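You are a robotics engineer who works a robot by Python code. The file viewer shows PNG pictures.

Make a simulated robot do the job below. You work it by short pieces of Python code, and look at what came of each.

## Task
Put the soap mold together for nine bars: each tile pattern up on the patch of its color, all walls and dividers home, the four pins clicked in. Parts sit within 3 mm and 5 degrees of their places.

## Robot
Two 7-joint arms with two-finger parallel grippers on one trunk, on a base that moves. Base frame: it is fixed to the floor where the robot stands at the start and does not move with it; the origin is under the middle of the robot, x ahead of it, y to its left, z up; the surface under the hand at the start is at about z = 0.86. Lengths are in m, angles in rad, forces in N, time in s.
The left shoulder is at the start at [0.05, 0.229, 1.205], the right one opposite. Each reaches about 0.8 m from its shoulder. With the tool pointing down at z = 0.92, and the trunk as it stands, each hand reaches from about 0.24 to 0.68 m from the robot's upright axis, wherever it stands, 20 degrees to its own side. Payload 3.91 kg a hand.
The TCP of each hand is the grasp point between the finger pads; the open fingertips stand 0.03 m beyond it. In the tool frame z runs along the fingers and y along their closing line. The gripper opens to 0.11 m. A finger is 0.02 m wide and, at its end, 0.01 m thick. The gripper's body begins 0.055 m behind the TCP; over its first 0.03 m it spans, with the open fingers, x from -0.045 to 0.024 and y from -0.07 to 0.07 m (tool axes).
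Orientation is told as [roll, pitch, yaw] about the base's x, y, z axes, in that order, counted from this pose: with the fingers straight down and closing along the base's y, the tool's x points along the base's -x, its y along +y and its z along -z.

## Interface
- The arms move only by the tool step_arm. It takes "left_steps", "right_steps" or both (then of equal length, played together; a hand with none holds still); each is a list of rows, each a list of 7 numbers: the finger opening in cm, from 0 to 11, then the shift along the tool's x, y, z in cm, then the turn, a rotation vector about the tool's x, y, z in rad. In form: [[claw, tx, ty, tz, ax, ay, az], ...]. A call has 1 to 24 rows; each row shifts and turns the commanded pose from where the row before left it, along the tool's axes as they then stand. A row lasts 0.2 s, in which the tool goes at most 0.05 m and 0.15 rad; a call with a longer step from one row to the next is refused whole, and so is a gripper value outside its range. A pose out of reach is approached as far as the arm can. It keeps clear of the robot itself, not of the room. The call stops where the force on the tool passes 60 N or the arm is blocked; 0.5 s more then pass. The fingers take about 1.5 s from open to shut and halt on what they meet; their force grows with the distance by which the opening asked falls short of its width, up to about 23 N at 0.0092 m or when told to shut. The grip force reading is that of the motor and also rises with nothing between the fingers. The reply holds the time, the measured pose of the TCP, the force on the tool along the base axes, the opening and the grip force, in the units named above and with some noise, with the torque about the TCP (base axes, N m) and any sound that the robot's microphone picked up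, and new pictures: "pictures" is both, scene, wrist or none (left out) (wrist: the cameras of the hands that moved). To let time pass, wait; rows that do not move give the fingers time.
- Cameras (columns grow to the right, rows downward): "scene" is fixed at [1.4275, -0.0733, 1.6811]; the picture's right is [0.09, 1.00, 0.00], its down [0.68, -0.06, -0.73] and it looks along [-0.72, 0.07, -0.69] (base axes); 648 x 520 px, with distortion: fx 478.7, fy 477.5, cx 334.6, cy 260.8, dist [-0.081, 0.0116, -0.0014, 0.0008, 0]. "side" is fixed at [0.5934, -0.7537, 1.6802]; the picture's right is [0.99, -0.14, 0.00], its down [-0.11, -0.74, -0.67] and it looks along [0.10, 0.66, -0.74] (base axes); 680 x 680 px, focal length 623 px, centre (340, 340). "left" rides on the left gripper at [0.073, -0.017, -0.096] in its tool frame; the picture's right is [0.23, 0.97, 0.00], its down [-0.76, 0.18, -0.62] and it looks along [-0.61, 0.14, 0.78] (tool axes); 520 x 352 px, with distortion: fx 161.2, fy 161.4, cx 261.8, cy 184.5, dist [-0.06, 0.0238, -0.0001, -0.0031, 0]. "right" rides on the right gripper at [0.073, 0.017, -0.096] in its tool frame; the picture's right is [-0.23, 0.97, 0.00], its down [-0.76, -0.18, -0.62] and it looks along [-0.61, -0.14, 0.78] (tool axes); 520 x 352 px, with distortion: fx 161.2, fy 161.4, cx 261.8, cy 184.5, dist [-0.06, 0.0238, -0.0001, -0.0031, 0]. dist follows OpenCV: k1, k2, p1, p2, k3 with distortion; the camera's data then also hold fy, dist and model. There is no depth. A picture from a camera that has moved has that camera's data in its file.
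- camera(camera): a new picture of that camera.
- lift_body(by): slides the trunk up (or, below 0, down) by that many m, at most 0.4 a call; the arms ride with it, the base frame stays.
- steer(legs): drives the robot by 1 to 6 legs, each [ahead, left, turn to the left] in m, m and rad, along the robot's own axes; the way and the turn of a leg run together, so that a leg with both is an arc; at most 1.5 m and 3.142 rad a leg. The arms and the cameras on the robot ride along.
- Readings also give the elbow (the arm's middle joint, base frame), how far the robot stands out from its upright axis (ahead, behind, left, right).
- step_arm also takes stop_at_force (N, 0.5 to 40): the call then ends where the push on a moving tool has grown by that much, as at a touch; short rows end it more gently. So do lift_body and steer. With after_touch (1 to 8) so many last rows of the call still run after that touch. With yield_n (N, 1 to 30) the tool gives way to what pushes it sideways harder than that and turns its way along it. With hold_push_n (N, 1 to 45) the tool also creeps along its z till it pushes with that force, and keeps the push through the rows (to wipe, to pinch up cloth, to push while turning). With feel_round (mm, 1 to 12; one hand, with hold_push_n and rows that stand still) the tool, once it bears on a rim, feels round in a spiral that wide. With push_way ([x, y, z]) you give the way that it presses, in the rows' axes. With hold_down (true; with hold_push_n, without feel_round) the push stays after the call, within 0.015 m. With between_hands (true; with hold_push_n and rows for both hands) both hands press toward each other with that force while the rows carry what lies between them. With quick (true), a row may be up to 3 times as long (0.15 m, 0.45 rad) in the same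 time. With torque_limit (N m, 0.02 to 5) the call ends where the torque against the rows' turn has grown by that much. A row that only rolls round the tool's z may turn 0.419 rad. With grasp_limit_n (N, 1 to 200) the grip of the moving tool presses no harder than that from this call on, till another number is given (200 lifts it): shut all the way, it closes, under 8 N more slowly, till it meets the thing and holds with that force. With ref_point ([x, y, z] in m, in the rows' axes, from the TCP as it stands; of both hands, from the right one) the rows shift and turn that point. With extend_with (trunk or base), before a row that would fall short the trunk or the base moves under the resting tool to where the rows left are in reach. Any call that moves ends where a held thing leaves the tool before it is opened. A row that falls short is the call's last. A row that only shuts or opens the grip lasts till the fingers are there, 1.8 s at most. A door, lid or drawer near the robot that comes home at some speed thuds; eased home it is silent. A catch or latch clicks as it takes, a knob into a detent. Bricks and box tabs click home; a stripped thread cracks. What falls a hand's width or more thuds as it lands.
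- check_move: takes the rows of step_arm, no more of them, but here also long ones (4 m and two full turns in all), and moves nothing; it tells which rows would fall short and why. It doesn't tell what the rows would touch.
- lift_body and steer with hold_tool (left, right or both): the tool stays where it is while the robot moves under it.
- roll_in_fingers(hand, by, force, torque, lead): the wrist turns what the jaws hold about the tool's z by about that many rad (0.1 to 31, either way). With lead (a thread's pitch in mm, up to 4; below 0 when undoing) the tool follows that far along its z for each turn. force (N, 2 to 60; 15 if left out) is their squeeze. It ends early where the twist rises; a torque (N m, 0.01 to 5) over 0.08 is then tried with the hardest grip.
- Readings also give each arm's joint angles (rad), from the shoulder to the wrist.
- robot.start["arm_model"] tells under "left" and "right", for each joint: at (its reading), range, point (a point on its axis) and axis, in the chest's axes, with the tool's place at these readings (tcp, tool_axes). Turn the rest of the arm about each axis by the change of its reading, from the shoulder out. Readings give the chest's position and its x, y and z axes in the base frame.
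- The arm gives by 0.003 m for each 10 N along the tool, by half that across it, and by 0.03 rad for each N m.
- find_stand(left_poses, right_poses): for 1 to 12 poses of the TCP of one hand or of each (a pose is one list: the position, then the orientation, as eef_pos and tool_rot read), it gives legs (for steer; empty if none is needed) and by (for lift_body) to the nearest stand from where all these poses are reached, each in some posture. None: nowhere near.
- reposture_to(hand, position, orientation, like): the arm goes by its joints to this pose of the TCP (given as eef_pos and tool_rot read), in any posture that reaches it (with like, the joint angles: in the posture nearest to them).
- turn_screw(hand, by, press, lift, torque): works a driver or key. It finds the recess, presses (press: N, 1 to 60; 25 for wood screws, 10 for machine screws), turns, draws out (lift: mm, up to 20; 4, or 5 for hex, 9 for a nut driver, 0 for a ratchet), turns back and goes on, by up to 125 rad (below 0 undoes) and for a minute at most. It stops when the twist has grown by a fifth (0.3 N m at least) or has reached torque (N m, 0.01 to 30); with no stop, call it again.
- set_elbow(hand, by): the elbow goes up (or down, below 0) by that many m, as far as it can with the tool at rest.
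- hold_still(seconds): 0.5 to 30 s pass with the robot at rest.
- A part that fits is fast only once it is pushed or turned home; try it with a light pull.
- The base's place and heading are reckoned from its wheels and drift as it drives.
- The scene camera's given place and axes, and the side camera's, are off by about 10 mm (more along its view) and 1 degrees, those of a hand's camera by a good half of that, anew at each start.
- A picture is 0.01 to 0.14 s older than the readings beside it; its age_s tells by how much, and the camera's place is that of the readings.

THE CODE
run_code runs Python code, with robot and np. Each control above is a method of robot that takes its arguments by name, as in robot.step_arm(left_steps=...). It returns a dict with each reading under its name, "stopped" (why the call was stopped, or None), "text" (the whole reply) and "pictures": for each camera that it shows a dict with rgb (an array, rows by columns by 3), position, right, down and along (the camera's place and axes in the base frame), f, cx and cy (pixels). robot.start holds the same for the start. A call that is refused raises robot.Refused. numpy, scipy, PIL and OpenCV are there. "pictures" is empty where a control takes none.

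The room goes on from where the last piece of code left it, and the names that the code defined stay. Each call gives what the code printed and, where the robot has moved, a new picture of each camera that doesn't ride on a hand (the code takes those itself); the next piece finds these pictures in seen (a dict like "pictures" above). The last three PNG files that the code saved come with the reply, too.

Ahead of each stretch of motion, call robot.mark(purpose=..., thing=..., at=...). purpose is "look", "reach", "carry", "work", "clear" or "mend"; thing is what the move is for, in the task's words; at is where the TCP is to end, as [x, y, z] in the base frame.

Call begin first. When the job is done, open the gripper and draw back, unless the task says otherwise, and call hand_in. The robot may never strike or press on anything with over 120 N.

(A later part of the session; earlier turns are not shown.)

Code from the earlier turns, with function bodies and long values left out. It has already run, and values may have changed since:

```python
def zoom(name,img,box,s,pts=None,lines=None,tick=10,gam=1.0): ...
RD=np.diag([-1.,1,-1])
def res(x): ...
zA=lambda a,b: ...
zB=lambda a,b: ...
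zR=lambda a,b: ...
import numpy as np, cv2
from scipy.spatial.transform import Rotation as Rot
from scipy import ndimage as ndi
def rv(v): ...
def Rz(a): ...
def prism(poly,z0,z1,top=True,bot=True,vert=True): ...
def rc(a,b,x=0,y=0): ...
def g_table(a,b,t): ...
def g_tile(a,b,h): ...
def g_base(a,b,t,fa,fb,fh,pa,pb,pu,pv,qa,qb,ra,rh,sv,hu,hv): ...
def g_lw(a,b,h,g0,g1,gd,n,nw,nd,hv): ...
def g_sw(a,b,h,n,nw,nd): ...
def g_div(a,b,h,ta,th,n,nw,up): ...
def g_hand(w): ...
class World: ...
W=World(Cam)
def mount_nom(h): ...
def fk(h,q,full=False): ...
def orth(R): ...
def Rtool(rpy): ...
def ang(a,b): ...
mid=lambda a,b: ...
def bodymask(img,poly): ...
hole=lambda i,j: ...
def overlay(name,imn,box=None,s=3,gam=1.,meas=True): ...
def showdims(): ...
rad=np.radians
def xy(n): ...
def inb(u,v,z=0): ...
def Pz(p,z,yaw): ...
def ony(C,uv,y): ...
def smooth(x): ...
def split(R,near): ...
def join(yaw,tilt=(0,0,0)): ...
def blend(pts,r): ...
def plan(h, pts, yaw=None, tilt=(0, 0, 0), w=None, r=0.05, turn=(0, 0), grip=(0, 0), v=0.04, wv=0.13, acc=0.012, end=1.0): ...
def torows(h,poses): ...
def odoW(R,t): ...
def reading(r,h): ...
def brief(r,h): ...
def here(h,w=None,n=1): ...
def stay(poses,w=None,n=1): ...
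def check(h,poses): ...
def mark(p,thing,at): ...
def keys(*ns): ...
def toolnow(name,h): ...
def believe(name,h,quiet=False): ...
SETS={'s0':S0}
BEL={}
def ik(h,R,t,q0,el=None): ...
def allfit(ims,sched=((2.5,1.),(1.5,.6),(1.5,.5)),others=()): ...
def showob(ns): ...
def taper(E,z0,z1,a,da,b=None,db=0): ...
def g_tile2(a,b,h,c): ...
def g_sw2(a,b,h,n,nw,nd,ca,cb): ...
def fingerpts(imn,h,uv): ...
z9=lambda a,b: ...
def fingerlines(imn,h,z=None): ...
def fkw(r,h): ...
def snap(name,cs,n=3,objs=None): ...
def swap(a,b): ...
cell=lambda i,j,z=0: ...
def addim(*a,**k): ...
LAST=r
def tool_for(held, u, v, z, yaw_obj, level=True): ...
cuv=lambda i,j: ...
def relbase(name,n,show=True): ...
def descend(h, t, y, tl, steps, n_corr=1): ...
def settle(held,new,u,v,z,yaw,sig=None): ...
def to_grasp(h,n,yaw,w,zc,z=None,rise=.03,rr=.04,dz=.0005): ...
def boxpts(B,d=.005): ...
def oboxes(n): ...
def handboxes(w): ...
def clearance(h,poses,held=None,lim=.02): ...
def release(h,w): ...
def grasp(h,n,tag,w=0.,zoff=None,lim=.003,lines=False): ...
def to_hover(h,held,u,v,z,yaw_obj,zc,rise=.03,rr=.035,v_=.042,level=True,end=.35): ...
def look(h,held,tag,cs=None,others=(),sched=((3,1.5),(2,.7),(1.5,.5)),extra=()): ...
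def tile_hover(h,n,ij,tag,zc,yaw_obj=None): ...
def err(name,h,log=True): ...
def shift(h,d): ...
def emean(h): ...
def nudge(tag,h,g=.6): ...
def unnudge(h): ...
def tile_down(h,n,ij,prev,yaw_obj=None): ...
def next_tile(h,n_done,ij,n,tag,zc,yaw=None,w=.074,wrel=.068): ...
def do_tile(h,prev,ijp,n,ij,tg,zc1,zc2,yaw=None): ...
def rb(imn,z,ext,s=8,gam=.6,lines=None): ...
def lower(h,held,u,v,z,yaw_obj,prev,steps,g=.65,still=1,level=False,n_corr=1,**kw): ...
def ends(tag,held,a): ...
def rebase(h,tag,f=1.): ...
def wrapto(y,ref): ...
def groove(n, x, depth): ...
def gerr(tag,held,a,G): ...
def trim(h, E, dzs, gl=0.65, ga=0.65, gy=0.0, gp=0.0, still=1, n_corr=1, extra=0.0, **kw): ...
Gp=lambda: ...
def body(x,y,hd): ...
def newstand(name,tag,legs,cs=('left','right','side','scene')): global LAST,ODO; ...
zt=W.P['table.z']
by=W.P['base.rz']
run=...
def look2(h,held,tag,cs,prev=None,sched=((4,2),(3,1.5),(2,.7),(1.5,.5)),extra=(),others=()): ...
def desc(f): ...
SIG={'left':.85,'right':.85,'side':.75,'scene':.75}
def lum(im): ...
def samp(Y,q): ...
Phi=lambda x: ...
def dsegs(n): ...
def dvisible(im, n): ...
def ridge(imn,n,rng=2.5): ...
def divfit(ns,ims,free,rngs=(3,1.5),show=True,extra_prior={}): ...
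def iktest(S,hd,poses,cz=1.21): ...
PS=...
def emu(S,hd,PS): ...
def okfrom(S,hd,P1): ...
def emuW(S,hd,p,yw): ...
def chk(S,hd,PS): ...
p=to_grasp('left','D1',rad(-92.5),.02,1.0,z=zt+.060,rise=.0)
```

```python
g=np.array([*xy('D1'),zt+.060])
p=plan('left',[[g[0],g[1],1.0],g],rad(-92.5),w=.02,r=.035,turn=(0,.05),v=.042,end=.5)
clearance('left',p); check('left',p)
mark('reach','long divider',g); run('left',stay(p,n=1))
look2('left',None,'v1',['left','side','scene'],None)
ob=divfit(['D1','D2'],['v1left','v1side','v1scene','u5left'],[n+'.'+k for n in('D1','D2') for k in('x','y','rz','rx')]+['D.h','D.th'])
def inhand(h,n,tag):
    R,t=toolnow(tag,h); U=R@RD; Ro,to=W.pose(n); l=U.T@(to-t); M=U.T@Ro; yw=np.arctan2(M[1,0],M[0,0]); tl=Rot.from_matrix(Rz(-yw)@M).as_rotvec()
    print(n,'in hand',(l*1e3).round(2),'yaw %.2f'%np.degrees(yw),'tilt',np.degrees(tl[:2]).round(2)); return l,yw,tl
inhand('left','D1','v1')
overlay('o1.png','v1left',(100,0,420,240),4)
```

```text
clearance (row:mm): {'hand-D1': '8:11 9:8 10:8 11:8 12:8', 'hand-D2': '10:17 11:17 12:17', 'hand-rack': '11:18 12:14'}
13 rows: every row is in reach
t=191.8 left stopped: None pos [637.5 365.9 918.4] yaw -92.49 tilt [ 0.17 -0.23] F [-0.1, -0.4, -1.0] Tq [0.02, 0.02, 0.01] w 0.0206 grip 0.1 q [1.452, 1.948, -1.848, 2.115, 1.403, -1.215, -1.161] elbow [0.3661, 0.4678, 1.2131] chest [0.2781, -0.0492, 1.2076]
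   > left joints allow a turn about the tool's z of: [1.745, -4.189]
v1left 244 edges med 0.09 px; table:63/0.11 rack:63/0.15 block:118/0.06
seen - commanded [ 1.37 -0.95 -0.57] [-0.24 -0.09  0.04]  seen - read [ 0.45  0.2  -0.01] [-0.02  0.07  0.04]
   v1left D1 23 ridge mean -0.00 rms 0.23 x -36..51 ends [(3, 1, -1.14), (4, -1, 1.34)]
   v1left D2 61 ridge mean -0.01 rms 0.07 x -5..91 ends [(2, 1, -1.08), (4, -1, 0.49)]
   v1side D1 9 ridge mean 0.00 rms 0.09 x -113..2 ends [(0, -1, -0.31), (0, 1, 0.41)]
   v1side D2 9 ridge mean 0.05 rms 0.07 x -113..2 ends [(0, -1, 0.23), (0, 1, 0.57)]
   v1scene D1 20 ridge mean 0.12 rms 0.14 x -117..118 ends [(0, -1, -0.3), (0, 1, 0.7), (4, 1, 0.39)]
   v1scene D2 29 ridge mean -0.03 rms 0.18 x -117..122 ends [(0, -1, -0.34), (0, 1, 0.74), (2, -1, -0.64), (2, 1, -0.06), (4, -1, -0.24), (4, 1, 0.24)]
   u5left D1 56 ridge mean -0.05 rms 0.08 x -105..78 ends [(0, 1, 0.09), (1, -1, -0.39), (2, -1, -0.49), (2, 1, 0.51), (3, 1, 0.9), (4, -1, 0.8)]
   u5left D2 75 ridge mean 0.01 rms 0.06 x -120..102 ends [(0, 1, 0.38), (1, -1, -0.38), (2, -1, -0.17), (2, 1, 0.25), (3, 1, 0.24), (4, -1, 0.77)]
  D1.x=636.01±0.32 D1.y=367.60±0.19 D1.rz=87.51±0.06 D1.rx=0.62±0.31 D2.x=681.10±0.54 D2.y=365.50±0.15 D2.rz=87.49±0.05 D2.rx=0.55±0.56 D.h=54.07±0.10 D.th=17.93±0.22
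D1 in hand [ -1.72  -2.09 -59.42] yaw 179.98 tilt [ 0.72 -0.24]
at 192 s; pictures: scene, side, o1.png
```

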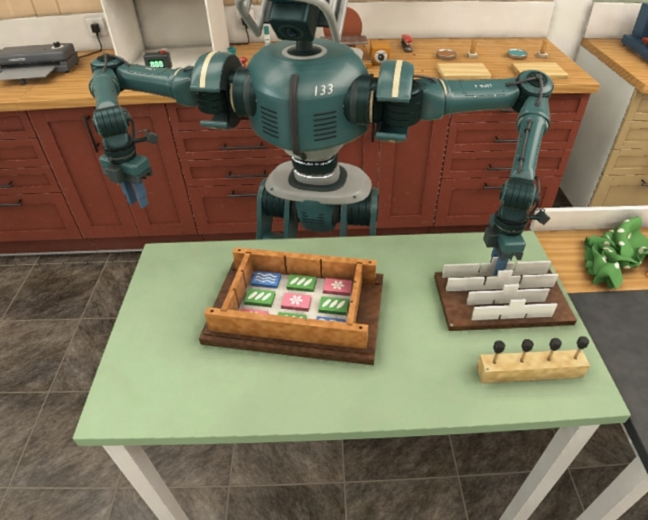

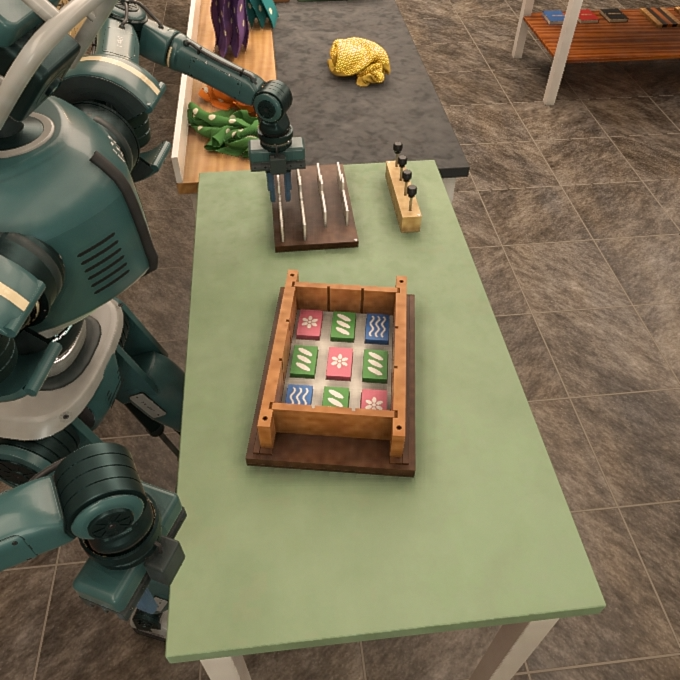

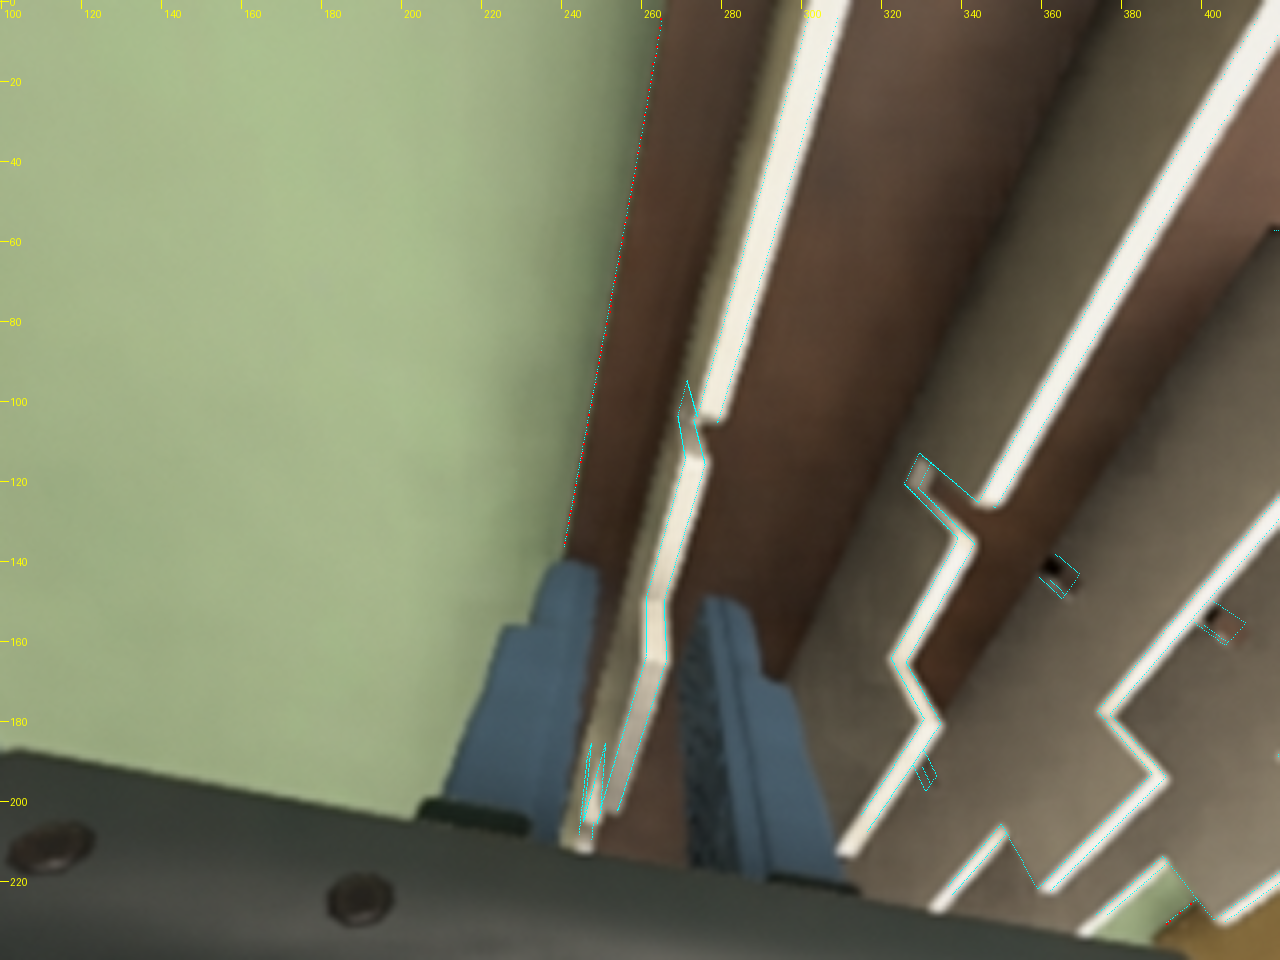

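```python
b=BEL['left']; y0,t0=split(b['R'],b['yaw']); tt=b['t']+np.array([-.0012,.0013,0])
r=run('left',[(tt,y0,t0,.015),(tt,y0,t0,0.)])
look2('left',None,'v2',['left','side','scene'],'v1')
print(r['left_gripper_width'])
zoom('z1.png',W.im['v2left']['img'],(200,0,360,230),5)
```

```text
t=192.5 left stopped: None pos [637.5 366.2 916.4] yaw -92.49 tilt [ 0.17 -0.23] F [-0.2, 0.7, -0.2] Tq [0.09, -0.03, -0.04] w 0.0033 grip 22.6 q [1.45, 1.953, -1.848, 2.115, 1.403, -1.213, -1.166] elbow [0.3657, 0.4679, 1.2162] chest [0.2781, -0.0492, 1.2076]
   > left joints allow a turn about the tool's z of: [1.745, -4.189]
v2left 247 edges med 0.07 px; table:63/0.09 rack:66/0.09 block:118/0.05
seen - commanded [ 1.56 -1.72 -1.05] [-0.2  -0.1   0.03]  seen - read [-0.52  0.34  1.11] [-0.01  0.06  0.05]
0.0033
at 193 s; pictures: scene, side, z1.png
```

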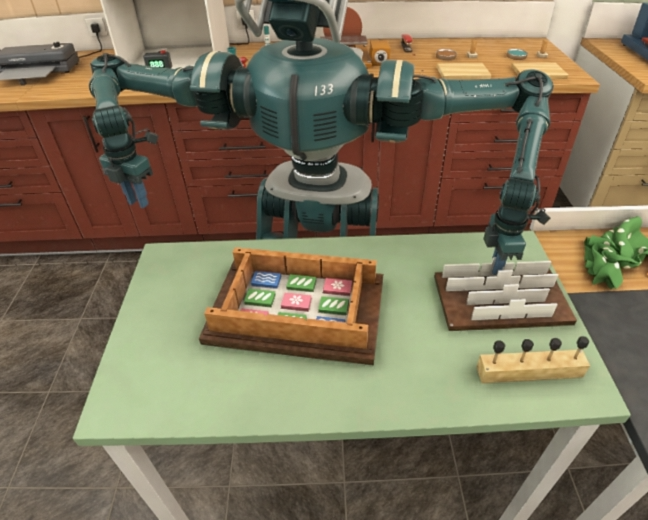

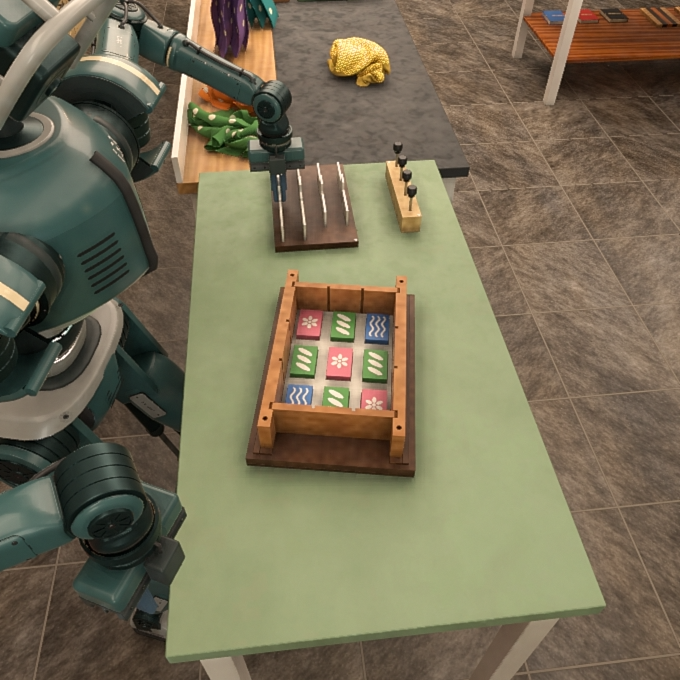

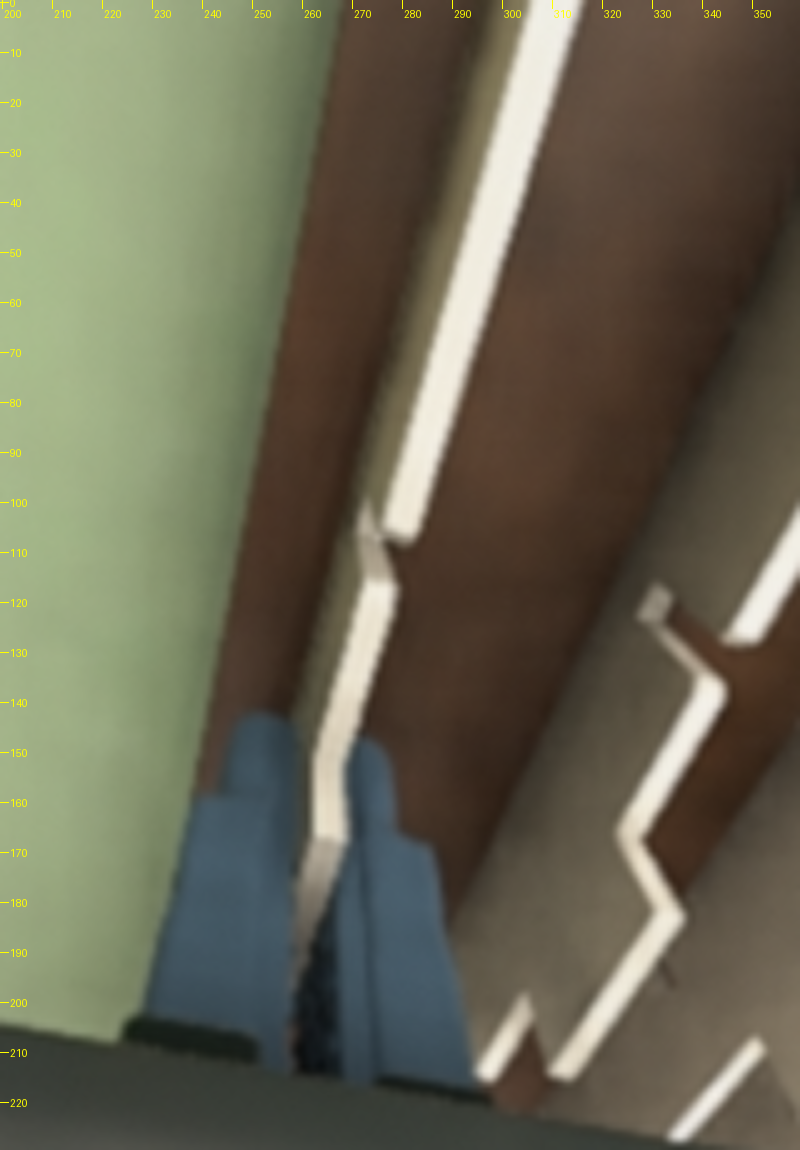

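```python
W.P['D.b']=.002; W.prior['D.b']=(.002,.0001)
SKIP=tuple(n+s for n in('D1','D2','D3','D4') for s in('','h','p'))
def take(n,tag,h='left',sig=(.001,.0004,.0006,.005,.004,.004)):
    l,yw,tl=inhand(h,n,tag); yw=wrapto(yw,np.pi)
    W.add(n+'h',W.ob[n][0],h,[l[0],0,l[2],0,tl[1],np.pi],sig); swap(n,n+'h')
    for i in SETS[tag]:
        im=W.im[i]; im['objs']=[n+'h' if o==n else o for o in im['objs']]; im['skip']=SKIP
take('D1','v2'); showob(['D1h'])
ob=divfit(['D1h'],['v2left','v2side','v2scene'],keys('D1h'))
overlay('o1.png','v2left',(200,0,360,230),5,meas=False)
```

```text
D1 in hand [ -1.19  -1.06 -58.95] yaw 179.98 tilt [ 0.72 -0.19]
D1h [ -1.19   0.   -58.95] [  0.    -0.19 180.  ] sd [0. 0. 0. 0. 0. 0.]
   v2left D1h 55 ridge mean -0.01 rms 0.06 x 13..85 ends [(3, 1, -0.57), (4, -1, -0.12)]
   v2side D1h 8 ridge mean -0.01 rms 0.07 x -113..-54 ends [(0, -1, 0.23), (0, 1, 0.68)]
   v2scene D1h 20 ridge mean 0.05 rms 0.08 x -117..118 ends [(0, -1, -0.4), (0, 1, 0.2), (4, 1, 0.6)]
  D1h.x=-1.46±0.21 D1h.y=0.04±0.22 D1h.z=-58.66±0.20 D1h.rx=0.04±0.23 D1h.ry=-0.16±0.12 D1h.rz=179.95±0.05
at 193 s; pictures: o1.png
```

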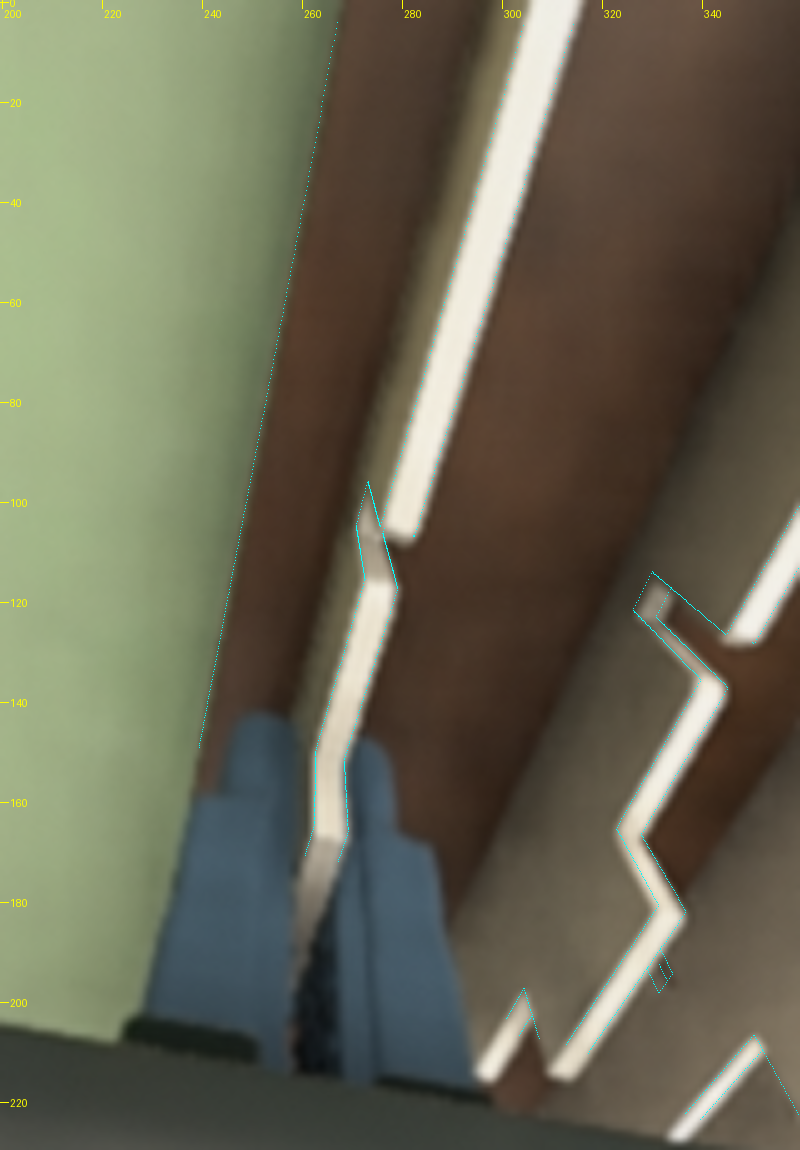

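```python
def dpose(held,u,v,z,yaw_obj,pitch=0.):
    # TCP pose that puts the held part's origin at (u,v,z) of the mold; pitch>0 lowers the part's +x end
    Rh,th=W.T(held); Rb_,tb=W.pose('base'); U=Rb_@Rz(yaw_obj)@rv([0,pitch,0])@Rh.T
    y,tl=split(U@RD,by+yaw_obj-W.P[held+'.rz'])
    return tb+Rb_@np.array([u,v,z])-U@th,y,tl
SN=W.P['S.n']; GL=lambda s:[groove('SW1p',s*SN,W.P['S.b']-W.P['L.nd']),groove('SW2p',-s*SN,W.P['S.b']-W.P['L.nd'])]
print(np.array(GL(-1))*1e3,np.array(GL(1))*1e3)
t,y,tl=dpose('D1h',-SN,.0005,.069,rad(90),rad(-1.)); print(t,np.degrees(y),np.degrees(tl))
b=BEL['left']['t'].copy()
p=plan('left',[[b[0],b[1],1.026],[t[0],t[1],1.026],t],y,tilt=tl,w=0.,r=.035,turn=(.08,.03),v=.04,end=.5)
print(len(p)); check('left',p); clearance('left',p,'D1h')
for q in p: print((q[0]*1e3).round(1),np.degrees(q[1]).round(1),np.degrees(q[2]).round(2),q[3])
```

```text
[[-2.95263535e+01 -1.29273607e+02  1.02964085e-02]
 [-2.96153991e+01  1.29451750e+02  7.55330627e-02]] [[ 2.95370945e+01 -1.29376770e+02  8.80684155e-03]
 [ 2.94481120e+01  1.29508236e+02  7.60699798e-02]]
[ 0.66369155 -0.10308173  1.00830311] -103.20018047094551 [ 3.59826306e-02  8.38759241e-01 -1.05724613e-15]
20
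20 rows: every row is in reach
clearance (row:mm): {'hand-rack': '0:17', 'held-table': '0:4 1:17', 'held-rack': '0:-8 1:1', 'held-SW1p': '17:18 18:10 19:7', 'held-SW2p': '18:15 19:11'}
[635.4 368.3 925.6] -92.5 [0. 0. 0.] 0.0
[635.4 368.3 943.4] -92.5 [0. 0. 0.] 0.0
[635.4 368.3 972.1] -92.5 [0. 0. 0.] 0.0
[ 635.6  365.  1009.2] -92.8 [0.   0.02 0.  ] 0.0
[ 637.5  333.4 1026. ] -93.6 [0.   0.09 0.  ] 0.0
[ 639.7  295.2 1026. ] -94.5 [0.01 0.16 0.  ] 0.0
[ 642.   257.1 1026. ] -95.4 [0.01 0.23 0.  ] 0.0
[ 644.3  219.  1026. ] -96.3 [0.01 0.29 0.  ] 0.0
[ 646.6  180.8 1026. ] -97.1 [0.02 0.36 0.  ] 0.0
[ 648.9  142.7 1026. ] -98.0 [0.02 0.43 0.  ] 0.0
[ 651.2  104.6 1026. ] -98.9 [0.02 0.5  0.  ] 0.0
[ 653.5   66.5 1026. ] -99.8 [0.02 0.57 0.  ] 0.0
[ 655.8   28.3 1026. ] -100.7 [0.03 0.64 0.  ] 0.0
[ 658.   -8. 1026.] -101.5 [0.03 0.7  0.  ] 0.0
[ 659.8  -39.1 1026. ] -102.2 [0.03 0.76 0.  ] 0.0
[ 661.4  -64.6 1026. ] -102.8 [0.03 0.8  0.  ] 0.0
[ 662.6  -84.7 1024.8] -103.1 [0.04 0.83 0.  ] 0.0
[ 663.4  -98.2 1019.7] -103.2 [0.04 0.84 0.  ] 0.0
[ 663.7 -102.9 1012.1] -103.2 [0.04 0.84 0.  ] 0.0
[ 663.7 -103.1 1008.3] -103.2 [0.04 0.84 0.  ] 0.0
at 193 s; pictures: scene, side
```

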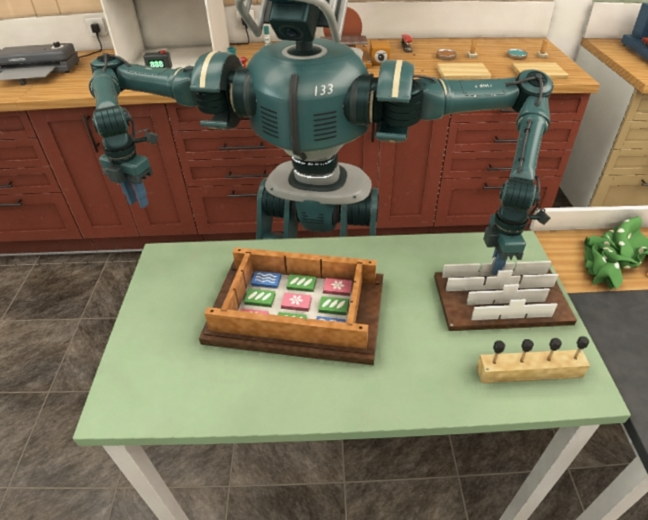

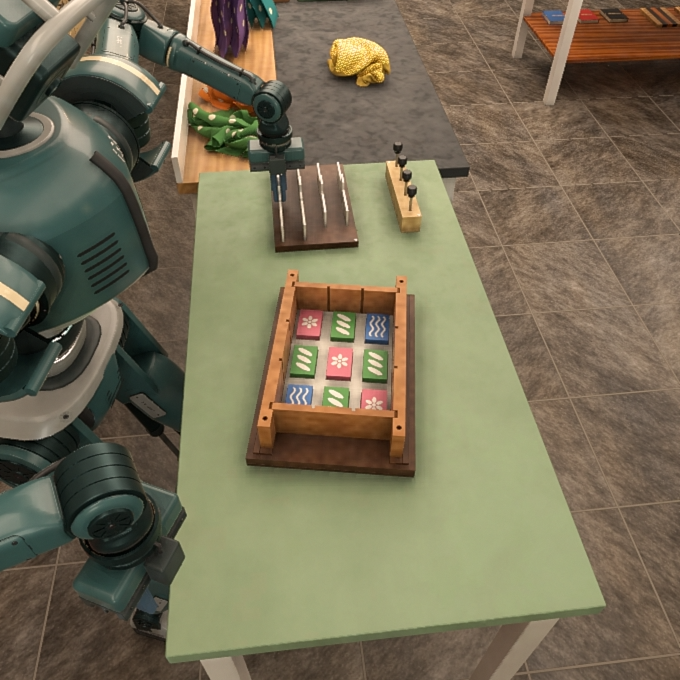

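```python
p=plan('left',[[b[0],b[1],1.026],[t[0],t[1],1.026],t],y,tilt=tl,w=0.,r=.035,turn=(.08,.03),v=.042,end=.6,acc=.008)
print(len(p),[round(q[0][2]*1e3) for q in p[:5]])
mark('carry','long divider',t-[0,0,.065]); run('left',stay(p,n=2))
look2('left',None,'v3',['left','side','scene','right'],'v2',extra=keys('v3.right'))
for k,s in (('x',.0006),('y',.0003),('z',.0006),('rx',.004),('ry',.008),('rz',.002)): W.prior['D1h.'+k]=(W.P['D1h.'+k],s)
ob=divfit(['D1h'],['v3left','v3side','v3scene','v3right'],keys('D1h'))
relbase('v3','D1h'); E=gerr('v3','D1h',.1283,GL(-1))
overlay('o1.png','v3left',(100,0,420,240),4,meas=False)
overlay('o2.png','v3scene',(215,200,385,340),7,meas=False)
overlay('o3.png','v3side',(270,220,380,430),6,meas=False)
```

```text
21 [924, 936, 956, 984, 1017]
t=197.5 left stopped: None pos [ 663.  -103.6 1007. ] yaw -103.09 tilt [0.11 0.63] F [0.3, -0.3, -0.2] Tq [0.0, -0.02, -0.01] w 0.0033 grip 23.2 q [1.538, 0.428, -1.557, 1.932, 1.541, -1.593, -0.031] elbow [0.6964, 0.1928, 1.1957] chest [0.2771, -0.0482, 1.2037]
   > left joints allow a turn about the tool's z of: [2.967, -2.967]
v3left 865 edges med 0.12 px; table:152/0.10 base:78/0.10 PAp:11/0.08 PBp:25/0.10 PCp:22/0.10 GAp:34/0.24 GBp:29/0.08 GCp:40/0.19 BAp:13/0.05 BBp:45/0.14 LW1q:177/0.12 LW2q:239/0.13
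seen - commanded [ 0.38 -0.8  -1.25] [-0.23 -0.    0.1 ]  seen - read [ 1.13 -0.24  0.15] [-0.01  0.04  0.01]
   v3left D1h 46 ridge mean -0.02 rms 0.11 x 13..84 ends [(4, -1, 0.7)]
   v3side D1h 14 ridge mean 0.02 rms 0.08 x -120..-24 ends [(0, -1, 0.01), (0, 1, 1.2), (1, -1, -1.3)]
   v3scene D1h 20 ridge mean 0.04 rms 0.11 x -123..118 ends [(0, -1, -0.2), (3, 1, 0.1), (4, -1, 0.0), (4, 1, 0.7)]
  D1h.x=-1.39±0.27 D1h.y=0.05±0.18 D1h.z=-58.96±0.18 D1h.rx=0.05±0.18 D1h.ry=-0.32±0.11 D1h.rz=179.92±0.04
D1h in base (mm) [-28.91  -0.48  67.44] yaw 90.07 tilt about u,v [ 0.94 -0.03]
  ends: sideways [-0.78 -0.54] (n=[-1. -0.]) along -0.57 ([-0.  1.]) height [65.3 69.5]
at 197 s; pictures: scene, side, o1.png, o2.png, o3.png
```

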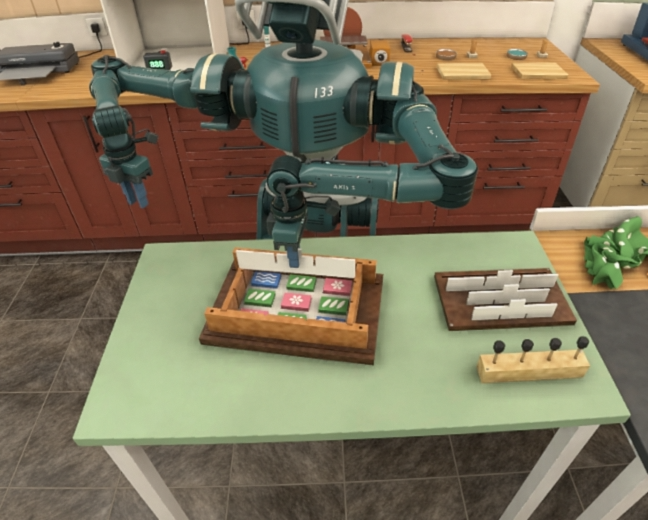

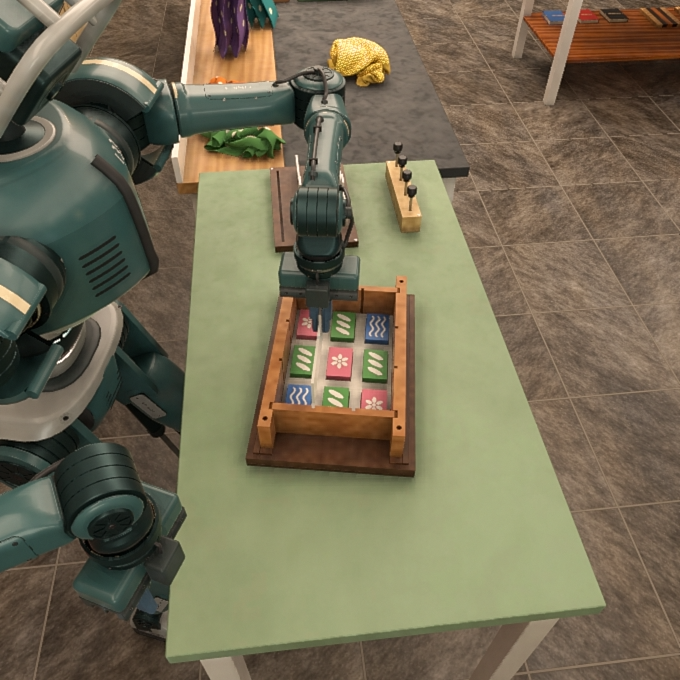

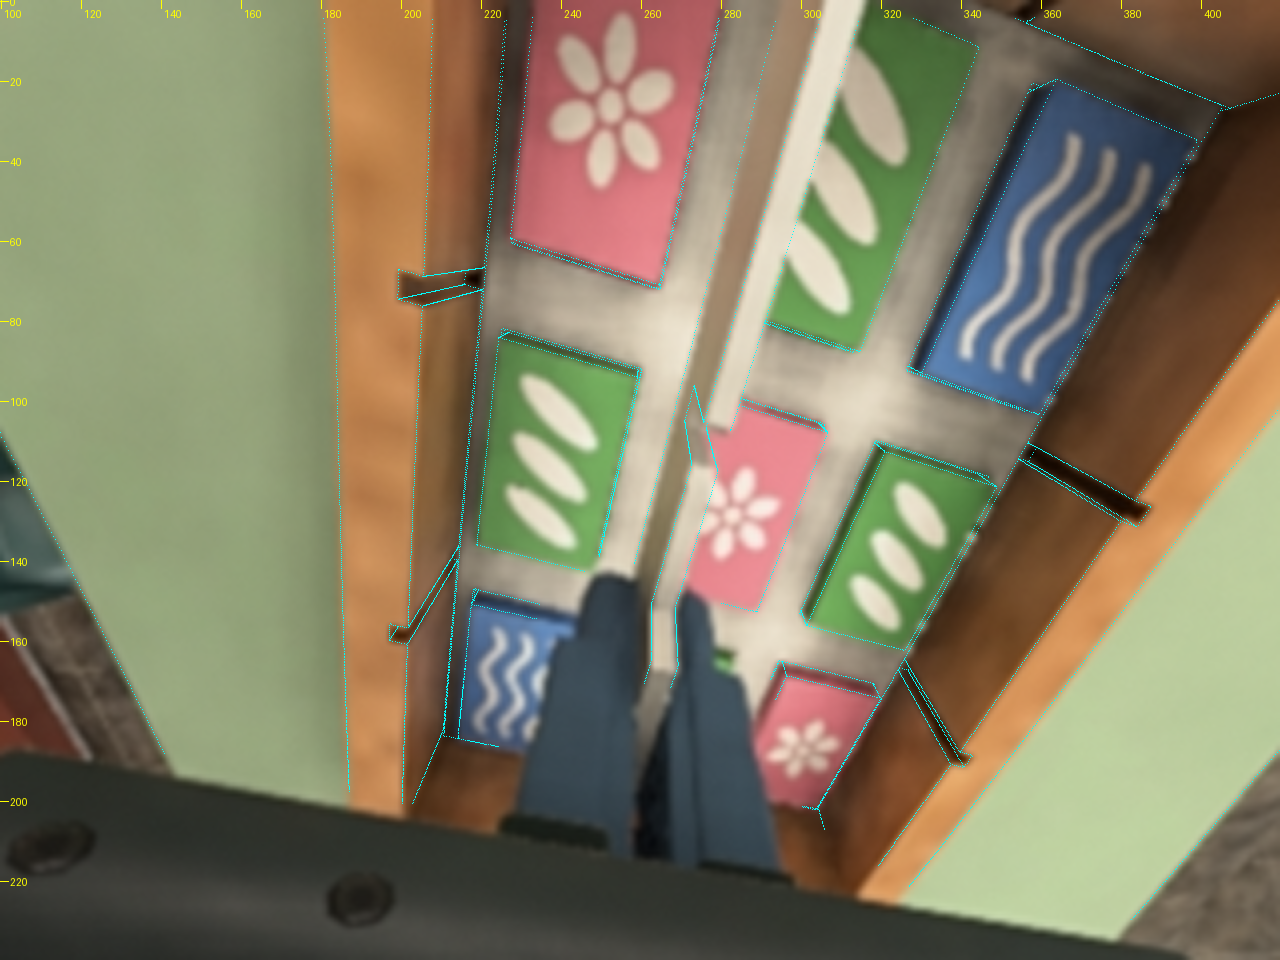

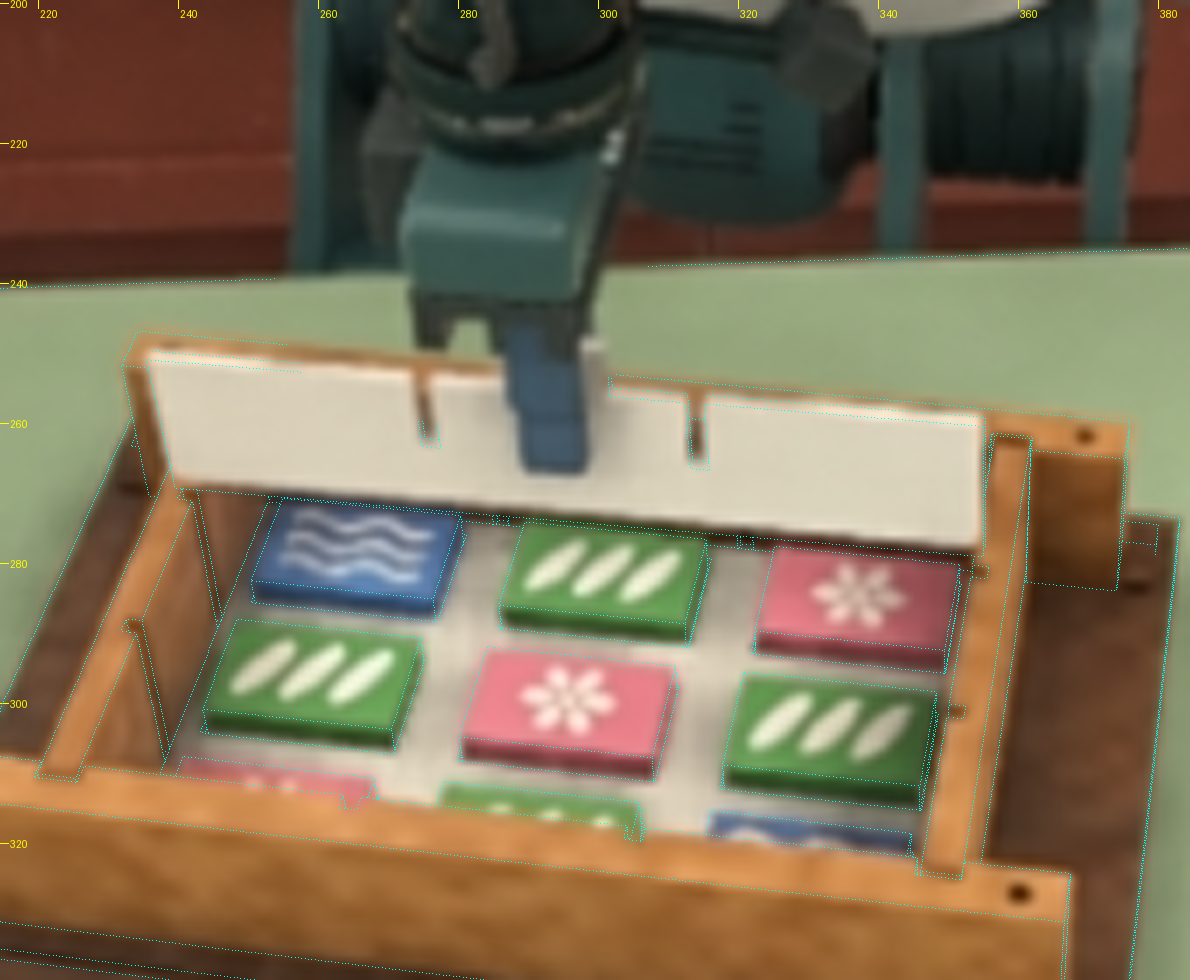

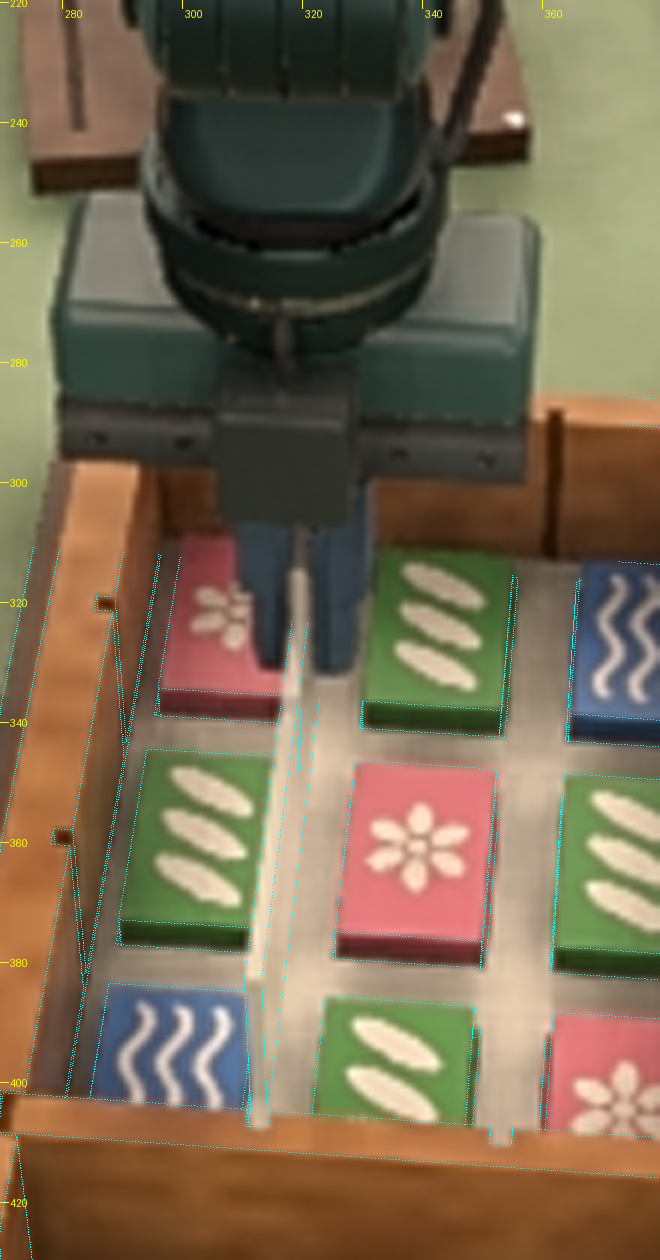

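```python
def stepedge(imn,n,A,B,out,N=12,rng=2.):
    # offset (mm, along 'out') of the seen step edge from the model line A-B (part frame); linear light, half level
    im=W.im[imn]; C=W.cam(im); R,t=W.pose(n,im); Y=lum(im); pr=lambda X:C.proj(np.atleast_2d(X)@R.T+t)[0]; A=np.array(A,float); B=np.array(B,float); o=[]
    for f in np.linspace(0,1,N):
        X=A+(B-A)*f; q=pr(X); tg=pr(X+(B-A)*.01)-q; tg/=np.linalg.norm(tg); nr=np.array([-tg[1],tg[0]]); s=(pr(X+np.array(out)*1e-3)-q)@nr
        if s<0: nr=-nr; s=-s
        ds=np.arange(-rng-2,rng+2.01,.1); pf=np.mean([samp(Y,q+k*tg+ds[:,None]*nr) for k in(-.7,0,.7)],0)
        g=abs(ndi.gaussian_filter1d(pf,4,order=1,mode='nearest')); g[abs(ds)>rng]=0; j=g.argmax(); c=ds[j]
        a_,b_=np.interp([c-1.7,c+1.7],ds,pf); k=abs(ds-c)<=1.7; c2=c-1.7+np.clip((pf[k]-b_)/(a_-b_),0,1).sum()*.1-.05
        o.append((c2/s,abs(a_-b_)))
    return np.array(o)
a=W.P['DL.a']; h=W.P['D.h']; print(a,h, W.pose('D1h',W.im['v3scene'])[0].round(2))
for nm,A,B,out in (('bottom',[-.12,-.002,0],[.12,-.002,0],[0,0,-1]),('+end',[a,-.002,.008],[a,-.002,.046],[1,0,0]),('-end',[-a,0,.008],[-a,0,.046],[-1,0,0])):
    o=stepedge('v3scene','D1h',A,B,out); print(nm,o[:,0].round(2),'mean %.2f'%o[:,0].mean(),o[:,1].mean().round(2))
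C=W.cam(W.im['v3scene']); R,t=W.pose('D1h',W.im['v3scene']); print(R.T@(C.pos-t))
# same measure on known edges: long wall ends and tiles, to see the bias
for n,A,B,out in (('SW2p',[-.07,-W.P['S.b'],W.P['S.h']],[.07,-W.P['S.b'],W.P['S.h']],[0,-1,0]),('LW1q',[.1668,W.P['L.b'],.015],[.1668,W.P['L.b'],.05],[1,0,0]),('LW1q',[-.1668,W.P['L.b'],.035],[-.1668,W.P['L.b'],.055],[-1,0,0])):
    o=stepedge('u5scene',n,A,B,out); print(n,o[:,0].round(2),o[:,1].mean().round(2))
```

```text
0.12871187832168146 0.05406602801693495 [[ 0.23 -0.97 -0.  ]
 [ 0.97  0.23 -0.02]
 [ 0.02 -0.    1.  ]]
bottom [-4.33 -4.88 -5.08 -5.42 -5.35 -5.66 -5.62 -5.41 -5.15 -4.96 -4.66 -4.77] mean -5.11 0.57
+end [-1.54 -1.18 -0.98 -1.   -1.09 -1.18 -1.33 -1.49 -1.54 -1.45 -1.3  -1.07] mean -1.26 0.46
-end [1.33 1.17 1.16 1.24 1.13 1.05 1.02 1.12 1.1  1.13 1.03 1.02] mean 1.13 0.5
[ 0.21242016 -0.72920165  0.71987487]
SW2p [ 0.22 -0.11 -0.37  0.28  0.73  3.79  0.47  0.81  1.28  2.39  0.99  0.49] 0.22
LW1q [-0.09 -0.07 -0.29  6.92  5.58  3.7   1.97  0.26 -0.23 -0.37 -0.41 -0.52] 0.16
LW1q [-1.39 -0.42  0.06  0.34  0.46  0.5   0.55  0.57  0.58  0.56  0.53  0.47] 0.23
at 197 s; pictures: none, as the robot has not moved
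```

```python
def valley(imn,n,A,B,out,w,N=6,rng=2.,sign=-1):
    im=W.im[imn]; C=W.cam(im); R,t=W.pose(n,im); Y=lum(im); pr=lambda X:C.proj(np.atleast_2d(X)@R.T+t)[0]; A=np.array(A,float); B=np.array(B,float); o=[]; sg=SIG[im['cam']]
    for f in np.linspace(0,1,N):
        X=A+(B-A)*f; q=pr(X); tg=pr(X+(B-A)*.01)-q; tg/=np.linalg.norm(tg); nr=np.array([-tg[1],tg[0]]); s=(pr(X+np.array(out)*1e-3)-q)@nr
        if s<0: nr=-nr; s=-s
        wp=w*1e3*s; hw=wp/2+2*sg+.4; ds=np.arange(-hw-rng,hw+rng+.01,.2); pf=np.mean([samp(Y,q+k*tg+ds[:,None]*nr) for k in(-.7,0,.7)],0); best=(9,np.nan)
        for c in np.arange(-rng,rng+.01,.04):
            k=abs(ds-c)<=hw; u=ds[k]-c; M=np.c_[1-Phi((u+wp/2)/sg),Phi((u+wp/2)/sg)-Phi((u-wp/2)/sg),Phi((u-wp/2)/sg)]
            co=np.linalg.lstsq(M,pf[k],rcond=None)[0]; amp=min(sign*(co[1]-co[0]),sign*(co[1]-co[2]))
            if amp>.01: best=min(best,(np.std(M@co-pf[k])/amp,c/s))
        o.append(best[1])
    return np.array(o)
n_=W.P['L.n']
for s in(-1,1):
    print('slot',s,valley('v3scene','D1h',[s*n_,0,.036],[s*n_,0,.05],[1,0,0],.004).round(2))
    print('LW groove',s,valley('u5scene','LW1q',[s*n_,W.P['L.b'],.02],[s*n_,W.P['L.b'],.055],[1,0,0],.005).round(2))
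    print('SW2 groove side',s,valley('u5side','SW2p',[s*SN,W.P['S.b'],.015],[s*SN,W.P['S.b'],.052],[1,0,0],.005).round(2))
    print('SW1 groove scene',s,valley('u5scene','SW1p',[s*SN,W.P['S.b'],.015],[s*SN,W.P['S.b'],.052],[1,0,0],.005).round(2))
    print('SW1 notch side',s,valley('u5side','SW1p',[s*SN,W.P['S.b']-.0015,.06],[s*SN,W.P['S.b']-.0035,.06],[1,0,0],.005,N=3,sign=1).round(2))
for i in('v2left','v3left'):
    print(i,'slot',valley(i,'D1h',[n_,-.001,h],[n_,.001,h],[1,0,0],.0053,N=3).round(2))
    for nm,A,B,out in (('slot inner',[n_-.00265,-.001,h],[n_-.00265,.001,h],[1,0,0]),('slot outer',[n_+.00265,0,h],[n_+.00265,.001,h],[1,0,0])): print(nm,stepedge(i,'D1h',A,B,out,N=3).round(2).tolist())
print(W.pose('D1h',W.im['v3left'])[0].T@(W.cam(W.im['v3left']).pos-W.pose('D1h',W.im['v3left'])[1]))
zoom('z1.png',W.im['v3left']['img'],(255,90,295,130),20)
```

```text
slot -1 [-1.35 -1.26 -1.26 -1.26 -1.26 -1.34]
LW groove -1 [ 0.57  0.47  0.09 -0.19 -0.28 -0.19]
SW2 groove side -1 [ 0.14  0.   -0.14 -0.49 -0.28  0.  ]
SW1 groove scene -1 [0.44 1.54 0.88 0.65 0.87 1.3 ]
SW1 notch side -1 [0.23 0.47 0.53]
slot 1 [-1.3  -1.13 -0.95 -0.86 -0.78 -0.6 ]
LW groove 1 [ 0.   -0.29  0.1  -0.1  -0.48 -0.67]
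SW2 groove side 1 [ 0.   -0.14 -0.28 -0.28 -0.28 -0.21]
SW1 groove scene 1 [ 0.2   0.39  0.2  -0.2  -0.19  0.77]
SW1 notch side 1 [-0.17 -0.12  0.  ]
v2left slot [0.39 0.56 0.58]
slot inner [[0.23, 0.49], [0.12, 0.44], [-0.04, 0.38]]
slot outer [[0.38, 0.62], [0.48, 0.59], [0.52, 0.5]]
v3left slot [0.5  0.43 0.32]
slot inner [[-0.06, 0.25], [-0.15, 0.35], [-0.23, 0.36]]
slot outer [[0.62, 0.34], [0.63, 0.33], [0.64, 0.29]]
[0.06426256 0.01435517 0.15128781]
at 197 s; pictures: z1.png
```

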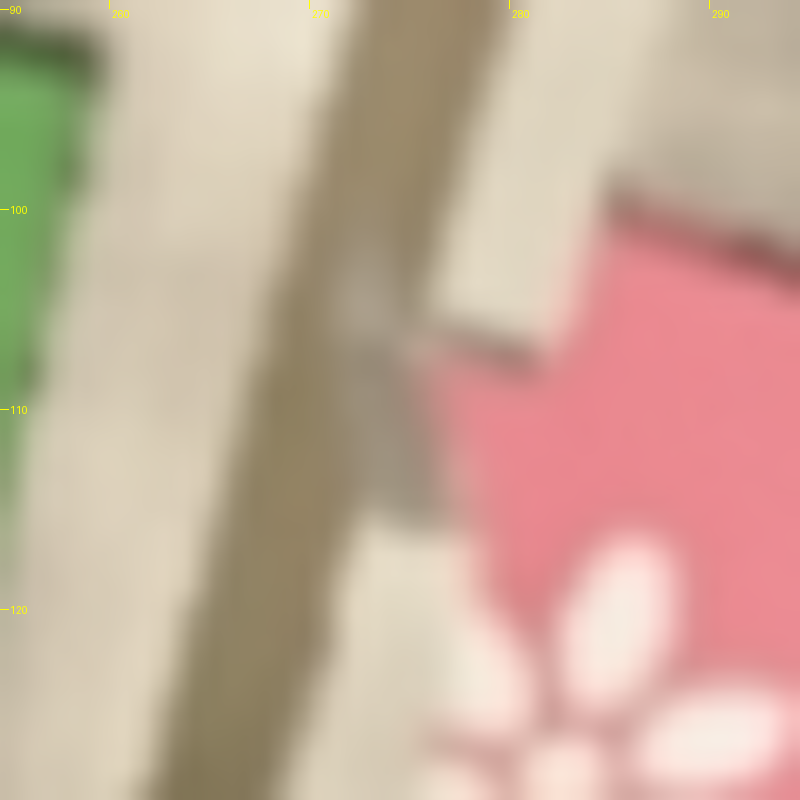

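```python
Psave=dict(W.P); prs={k:W.prior[k] for k in keys('v3.left')}
for k in prs: W.prior[k]=(0,.005 if k[-2]=='.' else .02)
W.fit(['v3left'],keys('v3.left'),((2,.7),(1.5,.5),(1.5,.5))); W.report('v3left'); showob(['v3.left'])
print('slot',valley('v3left','D1h',[n_,-.001,h],[n_,.001,h],[1,0,0],.0053,N=3).round(2))
W.P.update(Psave); W.prior.update(prs)
for n,s in(('LW1q',1),('LW1q',-1),('LW2q',1),('LW2q',-1)):
    print(n,s,'notch',valley('v3left',n,[s*n_,W.P['L.b']-.0015,.06],[s*n_,W.P['L.b']-.0035,.06],[1,0,0],.0053,N=3).round(2))
ta=W.P['D.ta']; th=W.P['D.th']
for i in('v2left','v3left'):
    print(i,'tab top end',stepedge(i,'D1h',[ta,-.001,h+th],[ta,.001,h+th],[1,0,0],N=3,rng=3).round(2).tolist())
print('scene tab +end',stepedge('v3scene','D1h',[ta,-.002,h+.006],[ta,-.002,h+.014],[1,0,0],N=3).round(2).tolist())
showob(['cam.scene','cam.side','cam.left'])
zoom('z1.png',W.im['v3scene']['img'],(228,240,368,290),10)
zoom('z2.png',W.im['v2left']['img'],(250,95,295,185),12)
```

```text
v3left 871 edges med 0.12 px; table:157/0.12 base:77/0.11 PAp:11/0.07 PBp:26/0.11 PCp:22/0.12 GAp:34/0.24 GBp:29/0.10 GCp:39/0.17 BAp:13/0.03 BBp:46/0.17 LW1q:178/0.11 LW2q:239/0.13
v3.left [ 1.18 -0.22  0.18] [-0.02  0.06  0.02] sd [0.06 0.08 0.05 0.04 0.02 0.02]
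slot [0.5  0.43 0.32]
LW1q 1 notch [0.11 0.16 0.11]
LW1q -1 notch [0.09 0.06 0.  ]
LW2q 1 notch [0.58 0.54 0.61]
LW2q -1 notch [0.25 0.25 0.37]
v2left tab top end [[-1.44, 0.23], [-1.16, 0.3], [-1.23, 0.32]]
v3left tab top end [[-1.26, 0.25], [-1.09, 0.31], [-1.23, 0.34]]
scene tab +end [[-0.68, 0.07], [-0.36, 0.07], [-1.15, 0.09]]
cam.scene [-7.53  0.45 -9.29] [-0.55  0.9   0.48] sd [0.55 0.7  0.51 0.01 0.01 0.04]
cam.side [-7.03 -4.69 -1.8 ] [ 0.07 -0.47 -0.55] sd [0.6  0.47 0.51 0.01 0.01 0.04]
cam.left [-8.18  2.92  3.3 ] [ 0.35 -0.26 -1.41] sd [0.18 0.16 0.39 0.02 0.02 0.03]
at 197 s; pictures: z1.png, z2.png
```

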